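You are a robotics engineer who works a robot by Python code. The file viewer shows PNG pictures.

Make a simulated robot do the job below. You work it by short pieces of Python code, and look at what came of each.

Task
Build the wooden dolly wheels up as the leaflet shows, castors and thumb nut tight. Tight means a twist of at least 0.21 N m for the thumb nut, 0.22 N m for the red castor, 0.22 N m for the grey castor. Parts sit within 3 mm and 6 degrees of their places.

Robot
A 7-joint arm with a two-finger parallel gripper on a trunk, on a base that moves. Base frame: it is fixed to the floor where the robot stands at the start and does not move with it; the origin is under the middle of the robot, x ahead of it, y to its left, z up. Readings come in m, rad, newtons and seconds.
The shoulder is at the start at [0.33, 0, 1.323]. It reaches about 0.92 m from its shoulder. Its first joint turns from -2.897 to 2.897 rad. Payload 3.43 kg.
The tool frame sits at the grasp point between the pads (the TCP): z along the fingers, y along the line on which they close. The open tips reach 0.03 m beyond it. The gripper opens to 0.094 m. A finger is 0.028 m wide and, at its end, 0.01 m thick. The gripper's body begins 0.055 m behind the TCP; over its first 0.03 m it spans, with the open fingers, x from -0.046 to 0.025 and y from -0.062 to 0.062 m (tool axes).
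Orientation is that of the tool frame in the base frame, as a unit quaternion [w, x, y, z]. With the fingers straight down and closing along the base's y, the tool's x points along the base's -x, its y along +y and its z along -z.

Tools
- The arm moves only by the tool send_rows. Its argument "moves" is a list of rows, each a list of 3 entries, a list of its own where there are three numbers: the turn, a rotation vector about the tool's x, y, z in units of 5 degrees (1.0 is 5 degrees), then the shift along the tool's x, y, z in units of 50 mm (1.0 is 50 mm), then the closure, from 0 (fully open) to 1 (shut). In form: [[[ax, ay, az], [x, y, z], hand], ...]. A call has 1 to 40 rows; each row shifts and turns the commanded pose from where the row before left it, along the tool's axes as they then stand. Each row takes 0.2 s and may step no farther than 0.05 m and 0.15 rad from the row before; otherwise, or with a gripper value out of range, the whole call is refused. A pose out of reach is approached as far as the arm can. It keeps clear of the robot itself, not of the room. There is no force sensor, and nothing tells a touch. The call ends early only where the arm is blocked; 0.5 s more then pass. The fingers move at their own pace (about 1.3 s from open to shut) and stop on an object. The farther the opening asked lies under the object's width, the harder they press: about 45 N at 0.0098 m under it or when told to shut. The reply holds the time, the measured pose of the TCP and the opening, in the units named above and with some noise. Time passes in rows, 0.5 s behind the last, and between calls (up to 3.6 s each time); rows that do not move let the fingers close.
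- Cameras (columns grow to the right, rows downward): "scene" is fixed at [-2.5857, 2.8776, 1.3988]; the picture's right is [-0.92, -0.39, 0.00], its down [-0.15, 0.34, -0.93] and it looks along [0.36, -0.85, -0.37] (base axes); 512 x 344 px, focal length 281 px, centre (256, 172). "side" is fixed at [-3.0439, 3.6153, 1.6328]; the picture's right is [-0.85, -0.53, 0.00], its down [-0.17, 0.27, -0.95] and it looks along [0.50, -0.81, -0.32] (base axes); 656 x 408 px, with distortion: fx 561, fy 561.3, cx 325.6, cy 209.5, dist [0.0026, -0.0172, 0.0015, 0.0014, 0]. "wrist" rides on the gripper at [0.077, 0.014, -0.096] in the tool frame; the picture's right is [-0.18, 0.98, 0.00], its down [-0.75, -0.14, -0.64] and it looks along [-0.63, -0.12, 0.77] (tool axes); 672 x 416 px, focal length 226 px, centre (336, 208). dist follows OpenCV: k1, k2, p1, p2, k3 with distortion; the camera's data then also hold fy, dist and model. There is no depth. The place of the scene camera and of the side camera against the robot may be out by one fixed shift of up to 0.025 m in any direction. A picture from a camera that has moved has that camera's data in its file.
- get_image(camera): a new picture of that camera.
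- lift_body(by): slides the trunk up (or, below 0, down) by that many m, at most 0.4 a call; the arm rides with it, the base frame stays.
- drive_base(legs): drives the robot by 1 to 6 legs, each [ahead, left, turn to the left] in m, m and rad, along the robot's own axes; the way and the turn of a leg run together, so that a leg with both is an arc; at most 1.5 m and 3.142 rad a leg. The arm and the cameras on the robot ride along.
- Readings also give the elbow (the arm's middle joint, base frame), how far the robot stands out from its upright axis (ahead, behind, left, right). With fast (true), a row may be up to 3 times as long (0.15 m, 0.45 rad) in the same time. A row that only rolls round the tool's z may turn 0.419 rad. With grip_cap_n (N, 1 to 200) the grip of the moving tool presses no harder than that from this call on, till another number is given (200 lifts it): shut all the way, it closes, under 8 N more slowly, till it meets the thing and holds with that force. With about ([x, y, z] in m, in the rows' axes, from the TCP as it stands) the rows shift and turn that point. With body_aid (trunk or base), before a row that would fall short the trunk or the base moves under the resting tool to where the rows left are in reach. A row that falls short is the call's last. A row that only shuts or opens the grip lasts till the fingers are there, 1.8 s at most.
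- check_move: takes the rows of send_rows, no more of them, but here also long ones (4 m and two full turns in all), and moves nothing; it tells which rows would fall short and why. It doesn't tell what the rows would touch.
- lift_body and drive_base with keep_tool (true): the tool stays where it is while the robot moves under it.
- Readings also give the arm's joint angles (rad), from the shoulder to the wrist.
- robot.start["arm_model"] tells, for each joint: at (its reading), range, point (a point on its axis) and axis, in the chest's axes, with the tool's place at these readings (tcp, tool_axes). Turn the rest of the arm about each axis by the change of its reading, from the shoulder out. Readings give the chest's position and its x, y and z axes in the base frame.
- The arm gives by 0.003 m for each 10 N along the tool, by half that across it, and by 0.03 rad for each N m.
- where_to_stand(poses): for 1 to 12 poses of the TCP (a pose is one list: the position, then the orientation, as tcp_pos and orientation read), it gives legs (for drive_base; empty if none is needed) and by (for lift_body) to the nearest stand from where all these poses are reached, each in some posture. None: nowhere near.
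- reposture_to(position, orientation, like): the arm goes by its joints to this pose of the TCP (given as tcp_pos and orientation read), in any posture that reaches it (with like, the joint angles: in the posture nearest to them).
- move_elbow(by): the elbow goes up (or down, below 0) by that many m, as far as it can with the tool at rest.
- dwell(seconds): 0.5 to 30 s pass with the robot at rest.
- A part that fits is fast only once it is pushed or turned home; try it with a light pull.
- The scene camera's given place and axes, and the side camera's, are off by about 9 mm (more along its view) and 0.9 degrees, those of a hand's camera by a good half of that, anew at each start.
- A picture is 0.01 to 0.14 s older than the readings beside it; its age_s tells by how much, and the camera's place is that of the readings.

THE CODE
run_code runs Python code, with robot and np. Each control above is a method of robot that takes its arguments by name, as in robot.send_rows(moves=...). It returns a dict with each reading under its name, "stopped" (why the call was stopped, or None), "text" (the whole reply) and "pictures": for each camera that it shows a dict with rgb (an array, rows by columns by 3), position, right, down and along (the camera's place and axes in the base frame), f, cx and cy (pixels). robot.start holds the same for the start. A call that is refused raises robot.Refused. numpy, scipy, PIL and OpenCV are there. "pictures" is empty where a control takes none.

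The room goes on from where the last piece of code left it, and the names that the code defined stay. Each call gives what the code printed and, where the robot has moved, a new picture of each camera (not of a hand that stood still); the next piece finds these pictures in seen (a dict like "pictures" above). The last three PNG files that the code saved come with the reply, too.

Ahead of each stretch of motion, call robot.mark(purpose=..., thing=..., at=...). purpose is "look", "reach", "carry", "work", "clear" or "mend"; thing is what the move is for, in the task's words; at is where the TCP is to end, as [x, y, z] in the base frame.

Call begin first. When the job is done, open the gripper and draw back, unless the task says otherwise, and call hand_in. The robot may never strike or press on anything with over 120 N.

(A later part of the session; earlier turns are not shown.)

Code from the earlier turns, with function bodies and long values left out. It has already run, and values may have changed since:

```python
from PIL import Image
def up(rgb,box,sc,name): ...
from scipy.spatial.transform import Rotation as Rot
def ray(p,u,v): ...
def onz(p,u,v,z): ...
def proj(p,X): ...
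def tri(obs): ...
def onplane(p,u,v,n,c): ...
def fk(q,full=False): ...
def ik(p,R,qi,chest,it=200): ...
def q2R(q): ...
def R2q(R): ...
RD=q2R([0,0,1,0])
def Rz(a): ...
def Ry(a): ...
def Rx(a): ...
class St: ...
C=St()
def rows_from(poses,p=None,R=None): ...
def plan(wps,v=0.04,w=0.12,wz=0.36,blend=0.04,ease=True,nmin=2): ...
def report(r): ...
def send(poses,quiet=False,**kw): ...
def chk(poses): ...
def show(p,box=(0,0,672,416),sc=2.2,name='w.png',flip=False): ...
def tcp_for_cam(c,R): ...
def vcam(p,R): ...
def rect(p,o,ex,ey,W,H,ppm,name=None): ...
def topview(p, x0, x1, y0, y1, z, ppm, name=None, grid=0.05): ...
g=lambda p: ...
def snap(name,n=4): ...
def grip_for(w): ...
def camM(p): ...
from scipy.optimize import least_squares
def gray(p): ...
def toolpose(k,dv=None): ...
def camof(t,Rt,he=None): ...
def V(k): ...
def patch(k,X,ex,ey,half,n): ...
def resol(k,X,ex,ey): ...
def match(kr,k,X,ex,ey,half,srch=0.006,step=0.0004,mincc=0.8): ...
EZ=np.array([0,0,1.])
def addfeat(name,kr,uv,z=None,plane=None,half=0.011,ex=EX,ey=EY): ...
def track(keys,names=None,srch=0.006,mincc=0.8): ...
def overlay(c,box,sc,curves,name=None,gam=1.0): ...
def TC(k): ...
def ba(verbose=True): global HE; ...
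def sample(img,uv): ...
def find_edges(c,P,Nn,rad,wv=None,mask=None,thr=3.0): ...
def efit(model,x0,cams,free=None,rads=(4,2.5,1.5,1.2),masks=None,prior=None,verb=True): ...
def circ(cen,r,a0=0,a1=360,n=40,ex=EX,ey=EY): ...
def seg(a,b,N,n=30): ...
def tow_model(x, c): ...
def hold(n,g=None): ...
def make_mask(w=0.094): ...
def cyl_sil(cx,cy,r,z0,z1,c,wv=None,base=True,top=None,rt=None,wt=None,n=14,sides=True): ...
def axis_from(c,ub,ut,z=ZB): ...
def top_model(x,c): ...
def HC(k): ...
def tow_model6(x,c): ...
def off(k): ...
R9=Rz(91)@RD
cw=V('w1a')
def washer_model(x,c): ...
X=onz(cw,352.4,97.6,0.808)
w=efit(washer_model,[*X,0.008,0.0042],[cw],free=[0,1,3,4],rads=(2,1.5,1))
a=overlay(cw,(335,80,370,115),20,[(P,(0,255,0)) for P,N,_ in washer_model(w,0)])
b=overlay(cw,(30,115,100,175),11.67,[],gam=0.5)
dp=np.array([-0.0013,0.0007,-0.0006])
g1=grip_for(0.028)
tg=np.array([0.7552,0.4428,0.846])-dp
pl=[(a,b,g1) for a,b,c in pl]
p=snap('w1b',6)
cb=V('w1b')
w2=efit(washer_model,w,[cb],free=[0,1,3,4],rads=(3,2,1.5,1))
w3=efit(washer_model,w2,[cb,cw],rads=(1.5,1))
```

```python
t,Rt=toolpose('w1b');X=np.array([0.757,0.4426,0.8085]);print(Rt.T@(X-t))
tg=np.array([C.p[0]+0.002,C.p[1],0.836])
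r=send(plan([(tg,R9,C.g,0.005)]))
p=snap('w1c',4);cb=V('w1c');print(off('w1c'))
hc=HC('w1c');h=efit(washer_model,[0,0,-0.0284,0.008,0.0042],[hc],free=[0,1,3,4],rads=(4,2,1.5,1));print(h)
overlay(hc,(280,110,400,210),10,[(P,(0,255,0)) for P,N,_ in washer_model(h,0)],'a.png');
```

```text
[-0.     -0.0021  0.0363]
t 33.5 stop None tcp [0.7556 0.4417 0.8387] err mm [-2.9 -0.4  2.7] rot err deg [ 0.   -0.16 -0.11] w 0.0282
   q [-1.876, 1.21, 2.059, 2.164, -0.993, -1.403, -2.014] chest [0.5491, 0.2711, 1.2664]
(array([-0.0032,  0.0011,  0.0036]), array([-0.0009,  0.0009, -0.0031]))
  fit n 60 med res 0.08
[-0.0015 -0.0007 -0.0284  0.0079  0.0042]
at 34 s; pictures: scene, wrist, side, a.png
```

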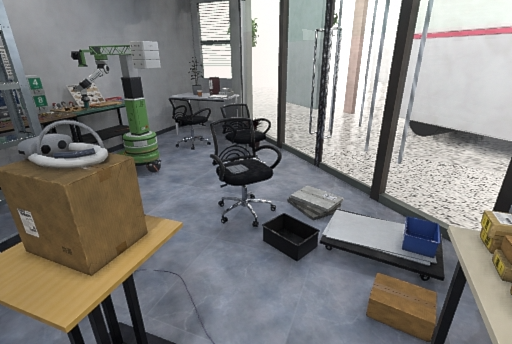

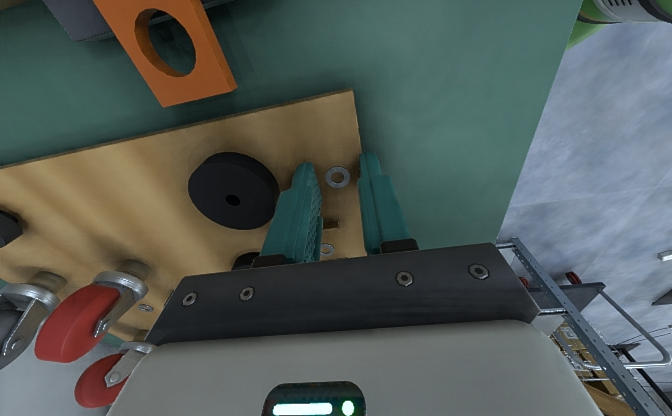

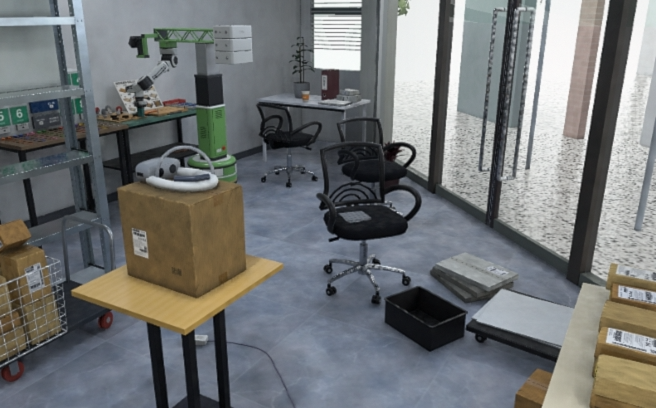

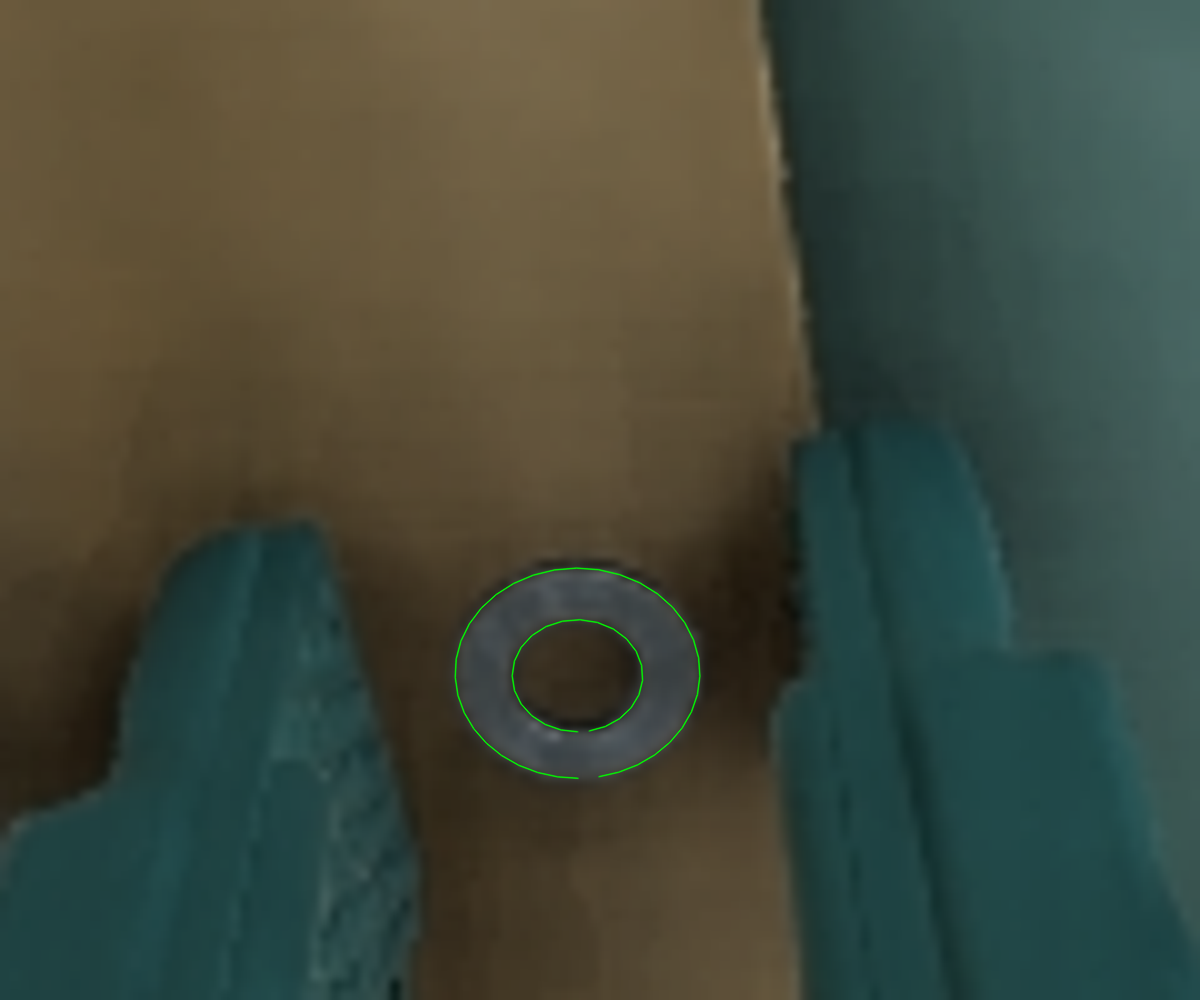

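```python
tg=np.array([C.p[0]-0.0005,C.p[1],0.8385])
gw=grip_for(0.011)
r=send([(tg,R9,C.g)]+[(tg,R9,gw)])
p=snap('w1d',4);print(off('w1d'))
hc=HC('w1d');h=efit(washer_model,h,[hc],free=[0,1,3,4],rads=(3,2,1.5,1));print(h)
overlay(hc,(280,110,400,210),10,[(P,(0,255,0)) for P,N,_ in washer_model(h,0)],'a.png',gam=0.7);
```

```text
t 34.6 stop None tcp [0.756  0.4417 0.8387] err mm [-2.  -0.4  0.2] rot err deg [ 0.   -0.16 -0.11] w 0.0144
   q [-1.876, 1.21, 2.058, 2.164, -0.993, -1.405, -2.016] chest [0.5493, 0.2711, 1.2661]
(array([-0.0024,  0.0011,  0.0012]), array([-0.0002,  0.0007, -0.0031]))
  fit n 19 med res 0.149
[-0.0016  0.0004 -0.0284  0.0102  0.005 ]
at 35 s; pictures: scene, wrist, side, a.png
```

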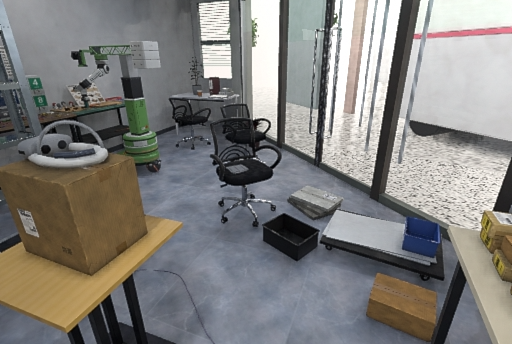

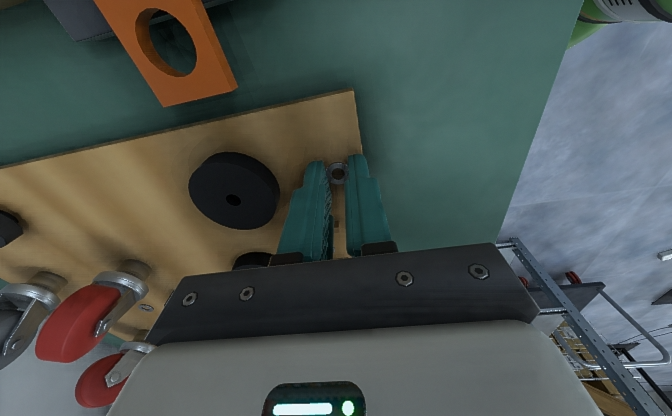

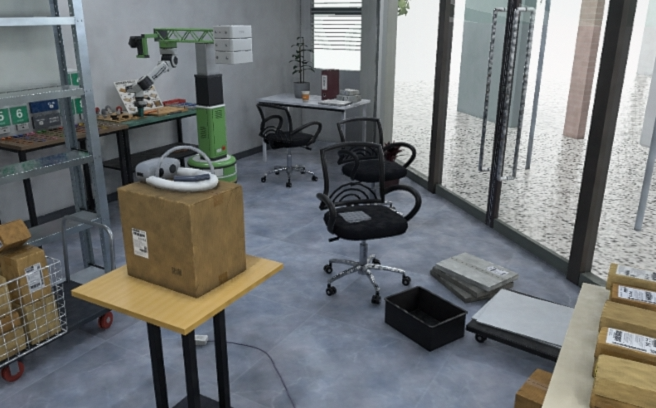

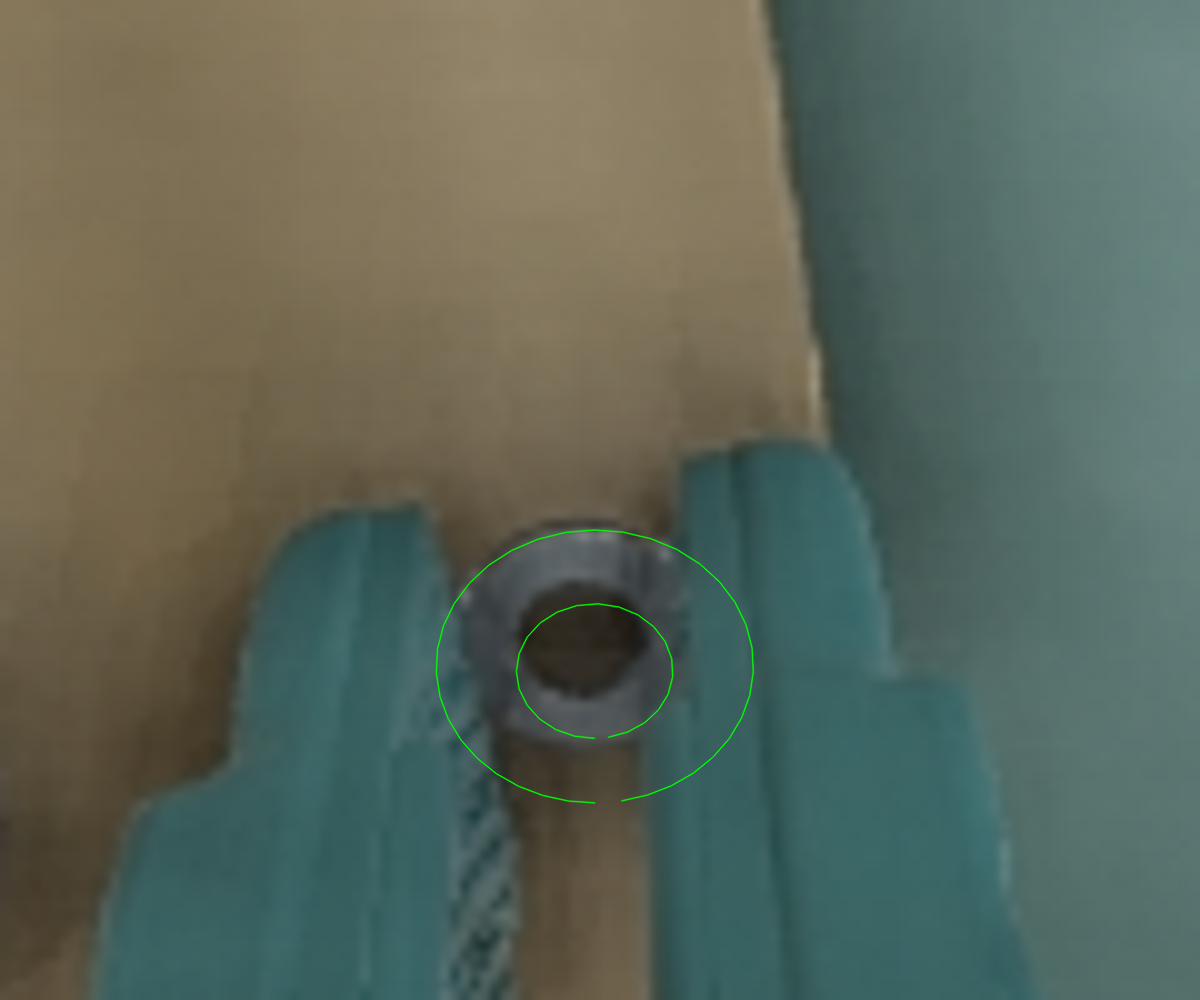

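```python
np.set_printoptions(precision=5)
STUD=np.array([0.8136,0.2363,0.8372])
robot.mark(purpose='carry',thing='washer',at=[0.8136,0.2363,0.862])
dp=np.array([-0.0013,0.0007,-0.0006])
tg=np.array([STUD[0],STUD[1]+0.018,0.876])-dp
r=send(plan([(C.p+[0,0,0.03],R9,C.g,0.02),(np.array([0.78,0.37,0.892]),R9,C.g,0.035),(tg,R9,C.g,0.03)]))
p=snap('w1e',6)
track(['w1e'],srch=0.004);ba(1)
overlay(HC('w1e'),(280,110,400,210),10,[],'a.png',gam=0.7);
```

```text
t 37.0 stop None tcp [0.8143 0.2529 0.8757] err mm [-0.6 -0.7 -0.9] rot err deg [ 0.   -0.16 -0.11] w 0.0144
   q [-1.304, 0.942, 1.861, 2.258, -0.911, -1.766, -2.569] chest [0.5497, 0.2712, 1.2657]
{'w1e': 19}
HE [ 0.32811 -0.0801  -0.2427 ] [0.52123 0.5494  0.15787] sd [0.34228 0.31056 0.43119] [0.04814 0.05743 0.05943]
w1e      n  19 med 0.03 dv [ 0.  -0.4 -0.7] [ 0.02  0.01 -0.02] true-cmd [-1.9  1.2 -0.6] [ 0.1   0.08 -0.2 ]
at 37 s; pictures: scene, wrist, side, a.png
```

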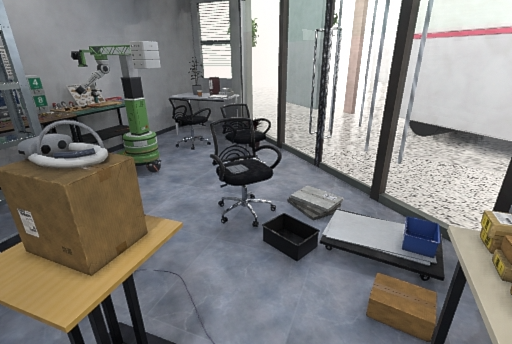

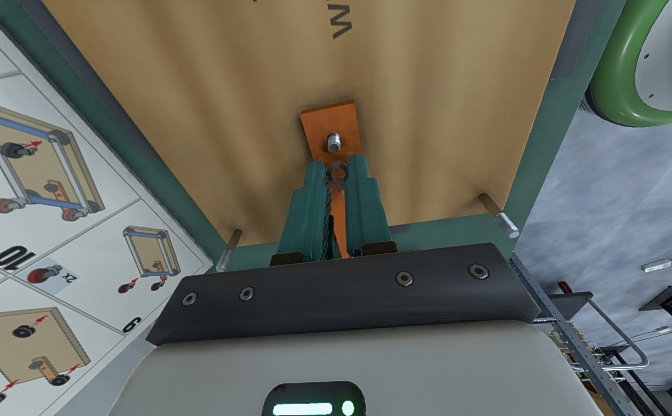

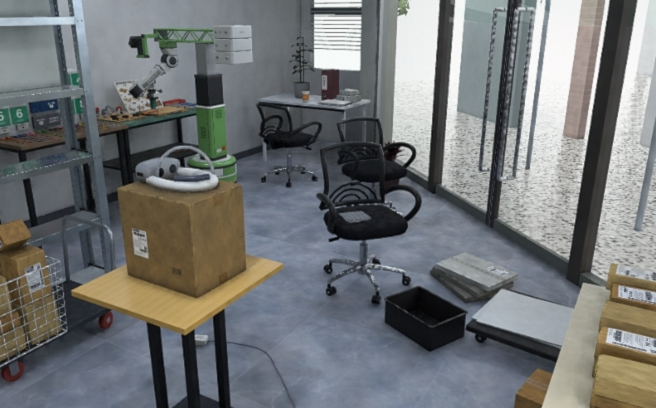

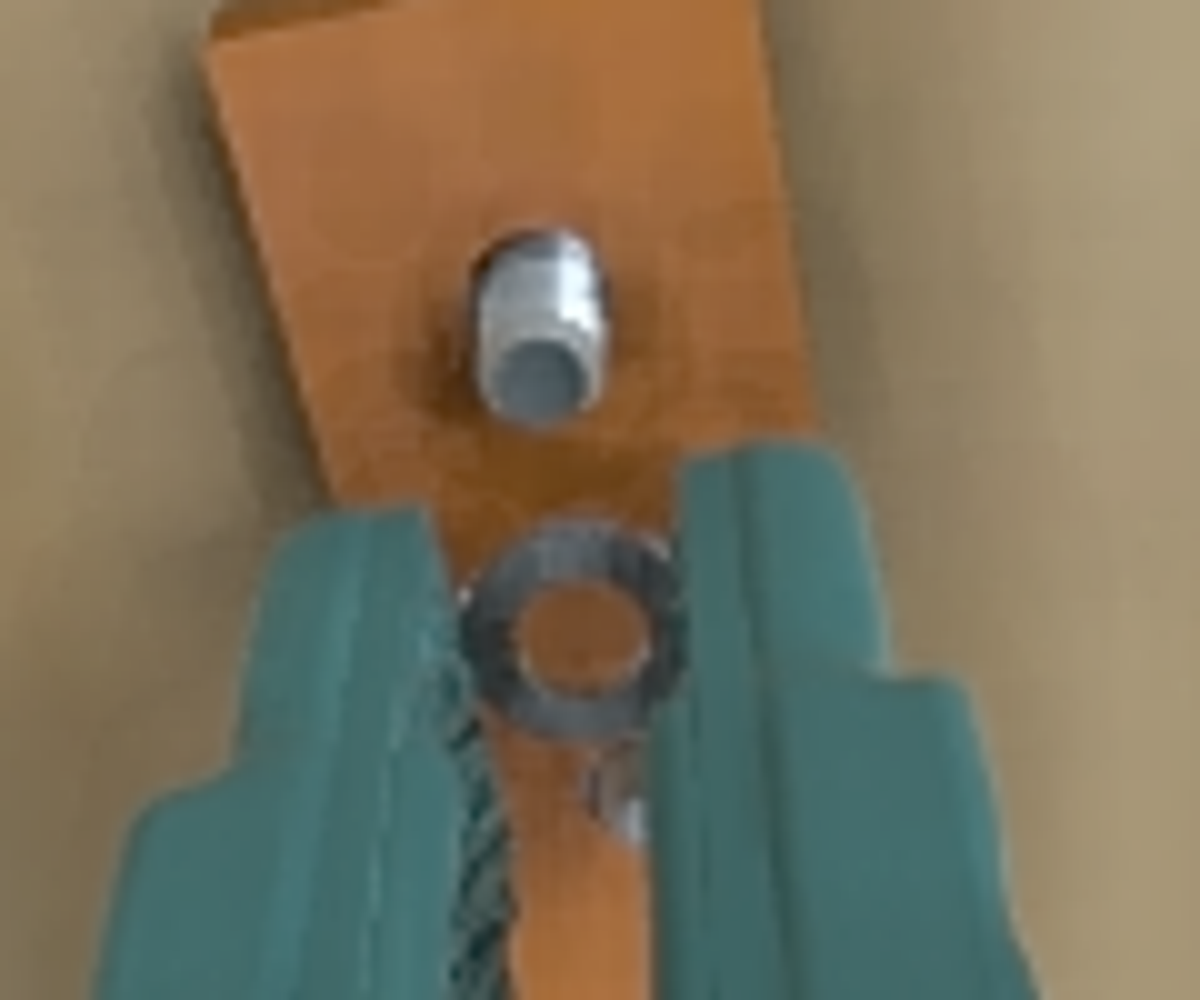

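```python
def ring_model(x,c):
    # centre xyz (mid thickness), ro, ri, tilt about y, tilt about x ; in the upright tool frame
    Rr=Rot.from_rotvec([x[6],x[5],0]).as_matrix();ex,ey,ez=Rr.T;o=np.array(x[:3]);h=0.0008
    d=Rr.T@(c['position']-o);a=np.degrees(np.arctan2(d[1],d[0]));wo=(-1,0,1);wi=(1,0,-1);k=x[7]
    return [circ(o-h*ez,x[3],a-k,a+k,16,ex,ey)+(wo,),circ(o+h*ez,x[3],a+180-k*.7,a+180+k*.7,12,ex,ey)+(wo,),
            circ(o+h*ez,x[4],a-80,a+80,14,ex,ey)+(wi,),circ(o-h*ez,x[4],a+100,a+260,14,ex,ey)+(wi,)]
hc=HC('w1c');a=efit(ring_model,[-0.0015,-0.0007,-0.0292,0.008,0.0042,0,0,85],[hc],free=[0,1,3,4],rads=(2,1.5,1));print(a)
a2=efit(ring_model,a,[hc],free=[0,1,3,4,5],rads=(1.5,1));print(a2)
hb=HC('w1b');b=efit(ring_model,[0,-0.002,-0.0365,0.008,0.0042,0,0,85],[hb],free=[0,1,3,4],rads=(2,1.5,1));print(b)
hc=HC('w1e');e=efit(ring_model,[-0.004,-0.0003,-0.0292,a[3],a[4],0,0,55],[hc],free=[0,1,5],rads=(2,1.5,1));print(e,np.degrees(e[5]))
e2=efit(ring_model,e,[hc],free=[0,1,2,5],rads=(1.5,1));print(e2,np.degrees(e2[5]))
ce=V('w1e');print(onz(ce,334.0,148.4,0.8372))
Image.fromarray(np.hstack([overlay(hc,(315,135,360,195),14,[(P,(0,255,0)) for P,N,_ in ring_model(e,hc)],gam=0.7),overlay(HC('w1c'),(315,135,360,195),14,[(P,(0,255,0)) for P,N,_ in ring_model(a,hc)],gam=0.6)])).save('a.png')
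```

```text
fit n 56 med res 0.093
[-0.00122 -0.00084 -0.0292   0.00772  0.00429  0.       0.      85.     ]
  fit n 56 med res 0.085
[-0.00125 -0.00085 -0.0292   0.00764  0.00423 -0.03451  0.      85.     ]
  fit n 56 med res 0.115
[ 0.00002 -0.00198 -0.0365   0.00791  0.00422  0.       0.      85.     ]
  fit n 52 med res 0.132
[-0.00405  0.00006 -0.0292   0.00772  0.00429 -0.00781  0.      55.     ] -0.44742465671385934
  fit n 53 med res 0.139
[-0.00145 -0.00043 -0.03361  0.00772  0.00429 -0.10743  0.      55.     ] -6.15520418192511
[0.81354 0.23784 0.8372 ]
at 37 s; pictures: a.png
```

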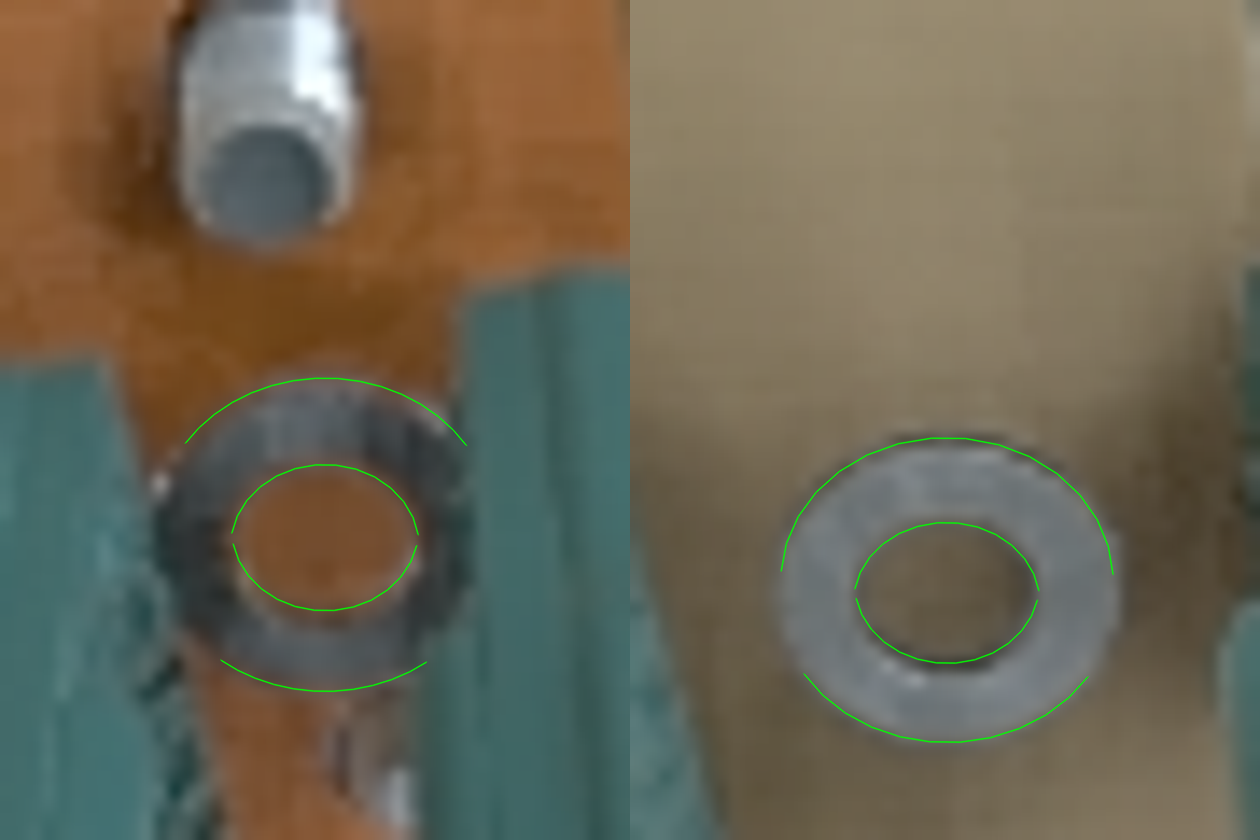

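```python
def top_model_n(x,c): return [circ(x[:3],x[3],0,350,30)+(None,)]
obs=[]
for k,uv in [('tow5',(396,81.2)),('tow6',(312.9,54.4)),('tow7',(308.5,60.75)),('w1e',(334,148.4))]:
    obs.append((V(k),*uv));print(k,onz(V(k),*uv,0.8372))
print(tri(obs))
# tow bar on the board as a further check
def tow_part(x,c):
    m=tow_model(x,c);o=np.array(x[:3]);e=np.array([np.cos(x[3]),np.sin(x[3]),0]);f=np.cross(EZ,e)
    return [seg(o+sg*f*x[4]/2-e*0.018,o+sg*f*x[4]/2+e*0.008,sg*f,20)+((0,-1,-1),) for sg in (1,-1)]+[seg(o-e*x[9]-f*0.014,o-e*x[9]+f*0.014,-e,14)+((1,0,0),)]
cur=[(P,(0,255,0)) for P,N,w in cyl_sil(STUD[0],STUD[1],0.004,0.828,0.8362,ce,top='full')]+[(circ([*STUD[:2],0.828],0.00465)[0],(255,0,0))]
overlay(ce,(295,95,370,160),15,cur,'a.png',gam=0.8);
```

```text
tow5 [0.81257 0.23677 0.8372 ]
tow6 [0.81388 0.23631 0.8372 ]
tow7 [0.8141  0.23584 0.8372 ]
w1e [0.81354 0.23784 0.8372 ]
(array([0.81336, 0.23575, 0.84174]), [array([ 0.1, -0.1]), array([-0. , -0.6]), array([0.6, 0.9]), array([-0.4,  0. ])])
at 37 s; pictures: a.png
```

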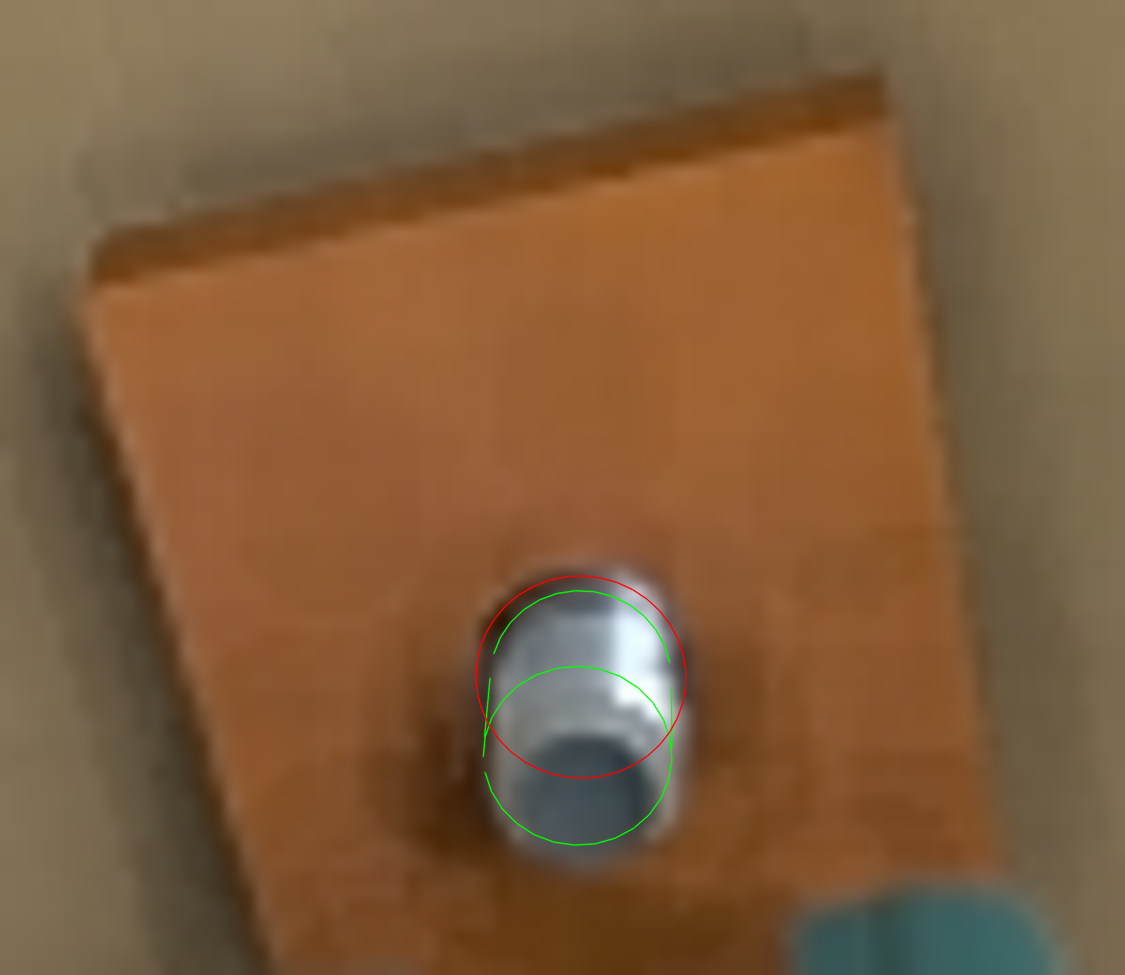

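```python
tc=camof(np.zeros(3),np.eye(3))
data=[(0.0939,-1,(262.1,170.7)),(0.0939,1,(414.3,145.4)),(0.0282,-1,(312.2,162.2)),(0.0282,1,(359.5,153.8)),(0.0144,-1,(322.3,160.3)),(0.0144,1,(348.0,155.9)),(0.0476,-1,(200+384/4,60+419/4)),(0.0476,1,(200+701/4,60+364/4))]
def rs(x):return np.concatenate([proj(tc,[x[0],sg*(w/2+x[2])+x[3],x[1]])-uv for w,sg,uv in data])
so=least_squares(rs,[0.014,0.03,0,0]);print(so.x,np.round(so.fun,2))
t,Rt=toolpose('w1e')
S=onz(ce,334,148.4,0.8417);print(S)
for z in (-0.0292,-0.030,-0.031):
    e=efit(ring_model,np.r_[e[:2],z,e[3:]],[hc],free=[0,1,3,4],rads=(1.5,1),verb=False);print(z,e[:5],S-(t+Rt@RD.T@e[:3]))
```

```text
[ 0.01403  0.03107  0.00093 -0.00011] [ 0.08 -0.32  0.25 -0.49 -0.7  -0.07 -0.24  0.35 -0.07  0.04  0.07  0.12  0.64 -0.13 -0.02  0.48]
[0.8131  0.23582 0.8417 ]
-0.0292 [-0.00403  0.00004 -0.0292   0.00759  0.00437] [ 0.00011 -0.01498 -0.00514]
-0.03 [-0.00357 -0.00005 -0.03     0.00764  0.00439] [ 0.00003 -0.01545 -0.00434]
-0.031 [-0.00298 -0.00016 -0.031    0.00771  0.00443] [-0.00008 -0.01604 -0.00334]
at 37 s; pictures: none, as the robot has not moved
```

```python
a=C.p+[0.0,-0.0156,0]
pl=plan([(a,R9,C.g,0.008)])
pl+=[(a+[0,0,-dz],R9,C.g) for dz in (0.001,0.003,0.005,0.0065)]
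r=send(pl)
p=snap('w1f',4)
overlay(HC('w1f'),(280,110,400,210),10,[(P,(0,255,0)) for P,N,_ in ring_model(e,hc)],'a.png',gam=0.7);
```

```text
t 39.0 stop None tcp [0.8146 0.2373 0.8681] err mm [-0.3 -0.7 -2. ] rot err deg [ 0.    0.   -0.11] w 0.0144
   q [-1.258, 0.922, 1.868, 2.243, -0.89, -1.766, -2.602] chest [0.5497, 0.2711, 1.2661]
at 39 s; pictures: scene, wrist, side, a.png
```

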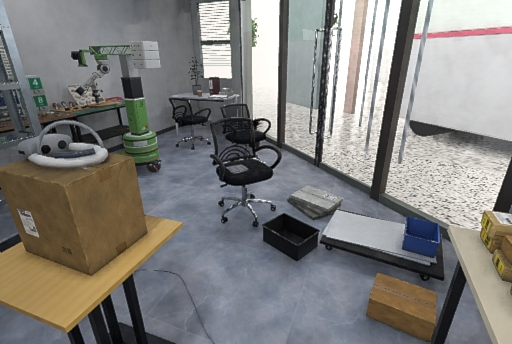

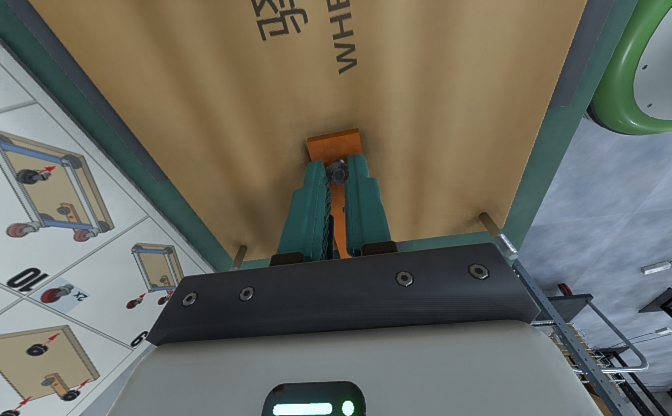

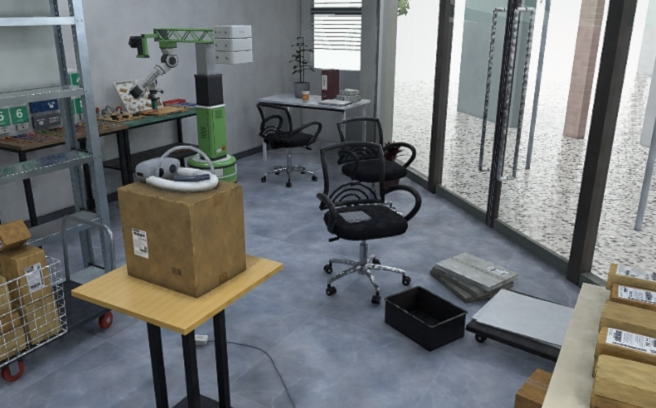

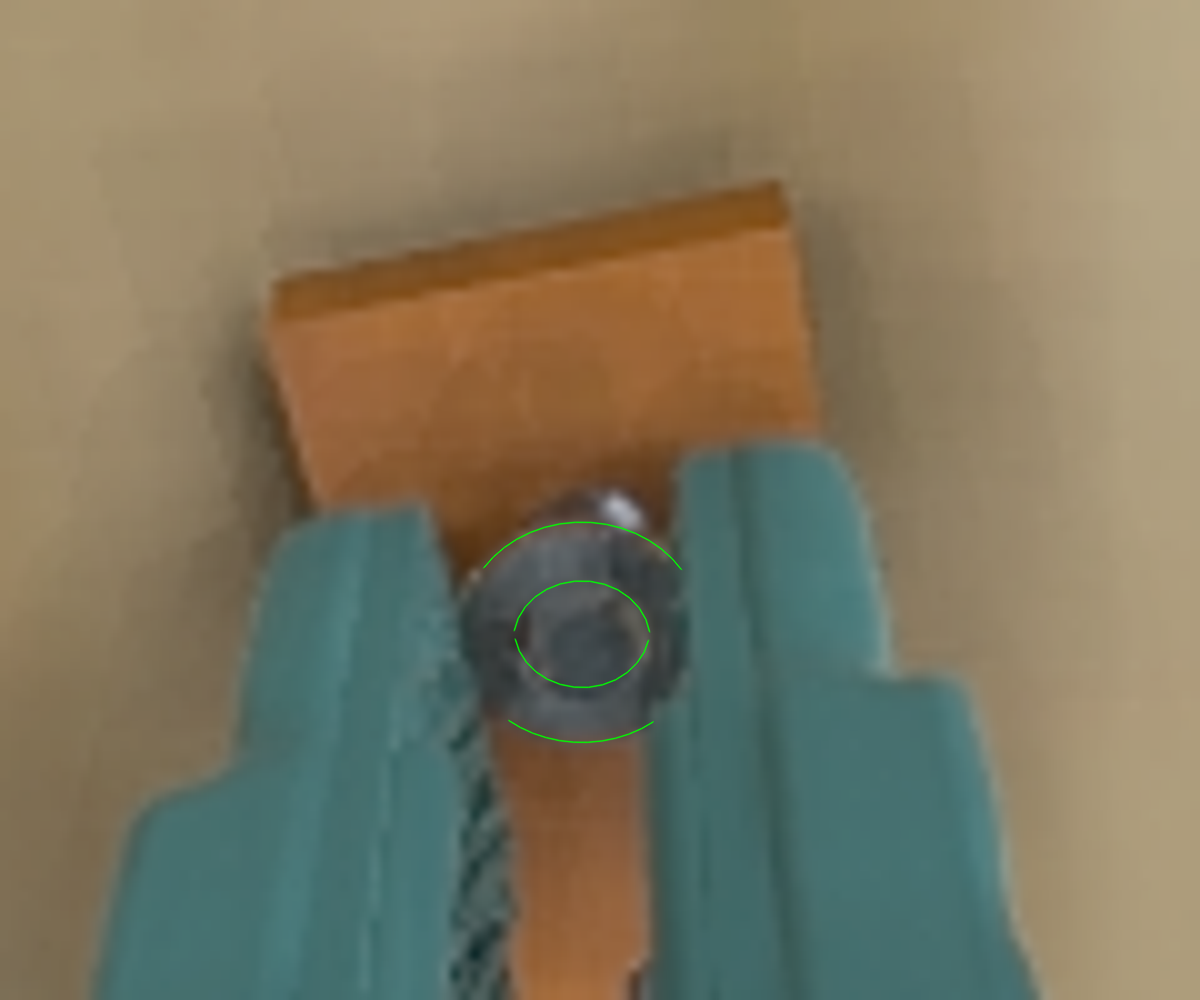

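```python
r=send(plan([(np.r_[C.p[:2],0.8612],R9,C.g,0.004)]))
robot.mark(purpose='clear',thing='washer',at=list(C.p+[0,0,0.04]))
r=send(hold(1,grip_for(0.03)));print(r['text'])
p=snap('w1g',3)
overlay(HC('w1g'),(280,110,400,210),6,[],'a.png',gam=0.7)
ims=[topview(V(k),0.92,1.12,0.37,0.60,0.83,3000,grid=0.02) for k in ('w1a','ov1')]
Image.fromarray(np.hstack(ims)).save('b.png')
```

```text
t 40.2 stop None tcp [0.8147 0.2367 0.8592] err mm [-0.2 -1.3 -2. ] rot err deg [ 0.   -0.16 -0.11] w 0.0144
   q [-1.269, 0.916, 1.888, 2.229, -0.873, -1.747, -2.592] chest [0.5497, 0.2711, 1.2661]
t 41.0 stop None tcp [0.8149 0.2368 0.8587] err mm [ 0.  -1.2 -2.5] rot err deg [ 0.   -0.16 -0.11] w 0.0304
   q [-1.269, 0.916, 1.89, 2.229, -0.873, -1.747, -2.592] chest [0.5497, 0.2711, 1.2661]
clock: 41.0
tcp_pos: [0.8149, 0.2368, 0.8587]
orientation: [-0.001, 0.713, -0.702, 0.001]
grip_width: 0.0304
joint angles: [-1.269, 0.916, 1.89, 2.229, -0.873, -1.747, -2.592]
elbow: [0.6675, 0.5337, 1.0329]
joints allow a turn about the tool's z of: [2.967, -0.698]
trunk travel left (down, up): [-0.461, 0.149]
robot x, y, heading: [0.221, 0.2695, 0.002]
stands out: [0.7, 0.45, 0.344, 0.32]
chest position: [0.5497, 0.2711, 1.2661]
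chest axes: [[1.0, -0.0001, -0.0002], [0.0001, 1.0, -0.0001], [0.0002, 0.0001, 1.0]]
at 41 s; pictures: scene, wrist, side, a.png, b.png
```

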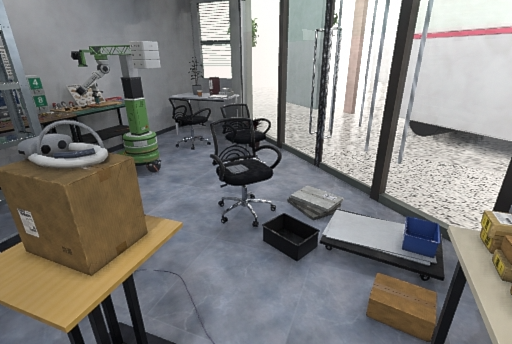

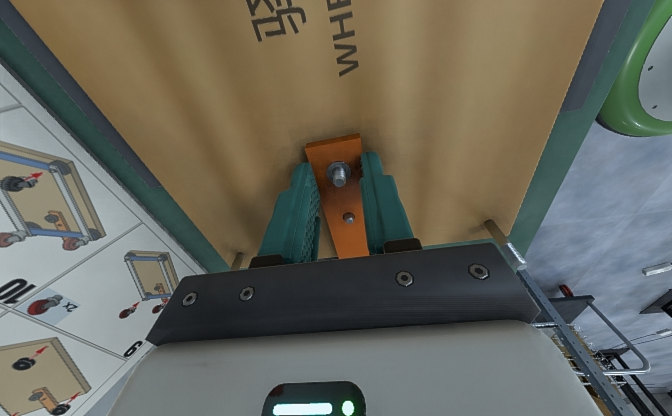

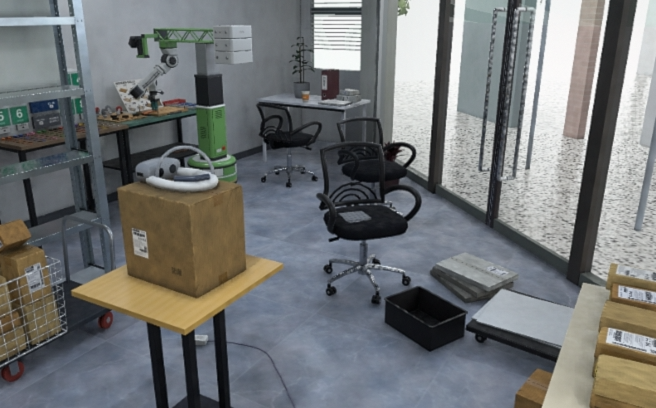

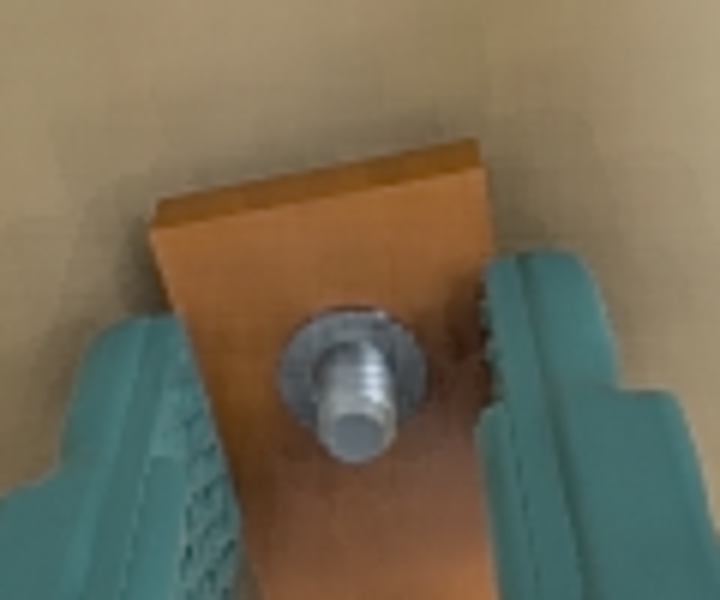

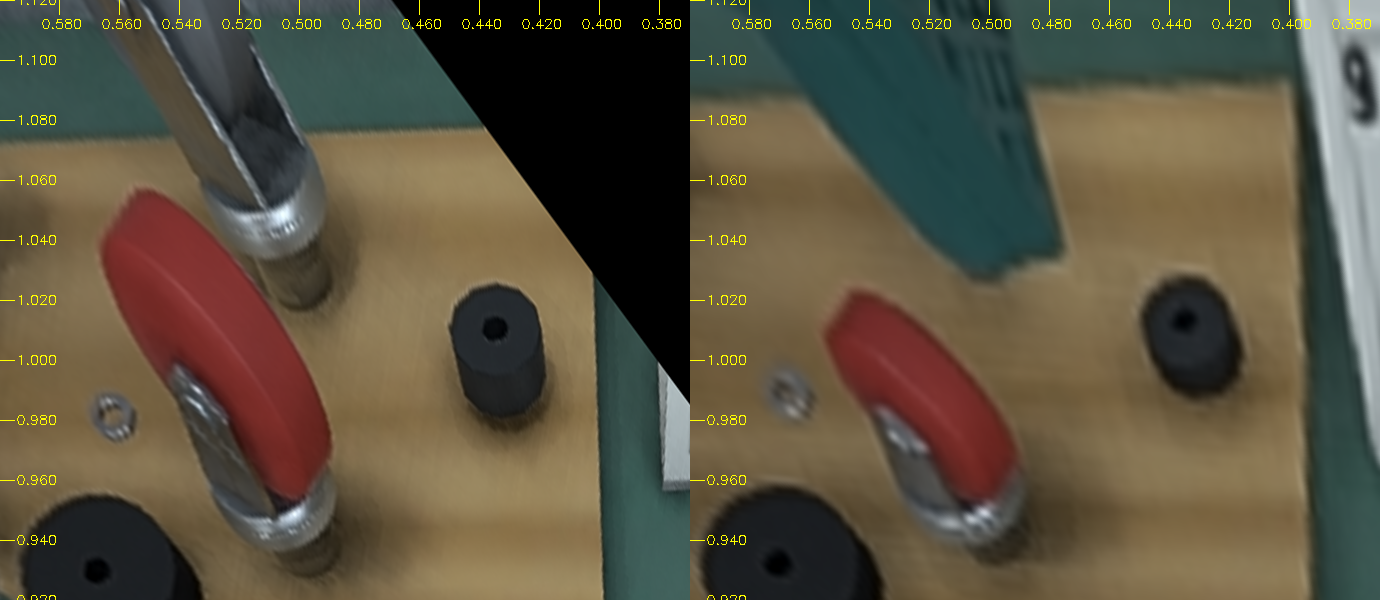

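```python
r=robot.lift_body(by=0.055);C.p=C.p+[0,0,0.055];report(r)
robot.mark(purpose='reach',thing='thumb nut',at=[1.0147,0.436,0.847])
g1=grip_for(0.047)
pl=plan([(np.array([0.90,0.37,0.935]),R9,g1),(np.array([1.0,0.438,0.925]),R9,g1)]);chk(pl)
r=send(pl);print(r['elbow'],r['stands out'])
p=snap('n1',6);show(p)
```

```text
t 42.0 stop None tcp [0.8144 0.238  0.914 ] err mm [-0.5 -0.  -2.2] rot err deg [ 0.   -0.16 -0.11] w 0.0304
   q [-1.269, 0.916, 1.892, 2.229, -0.869, -1.745, -2.592] chest [0.5487, 0.2695, 1.3212]
every row is in reach
t 44.2 stop None tcp [1.0014 0.4378 0.9221] err mm [ 1.4 -0.2 -2.9] rot err deg [-0.08  0.24  0.13] w 0.0471
   q [-1.218, 1.121, 1.597, 1.52, -1.124, -1.529, -1.911] chest [0.5508, 0.2705, 1.3208]
[0.699, 0.5712, 1.1587] [0.842, 0.45, 0.378, 0.32]
at 44 s; pictures: scene, wrist, side, w.png
```

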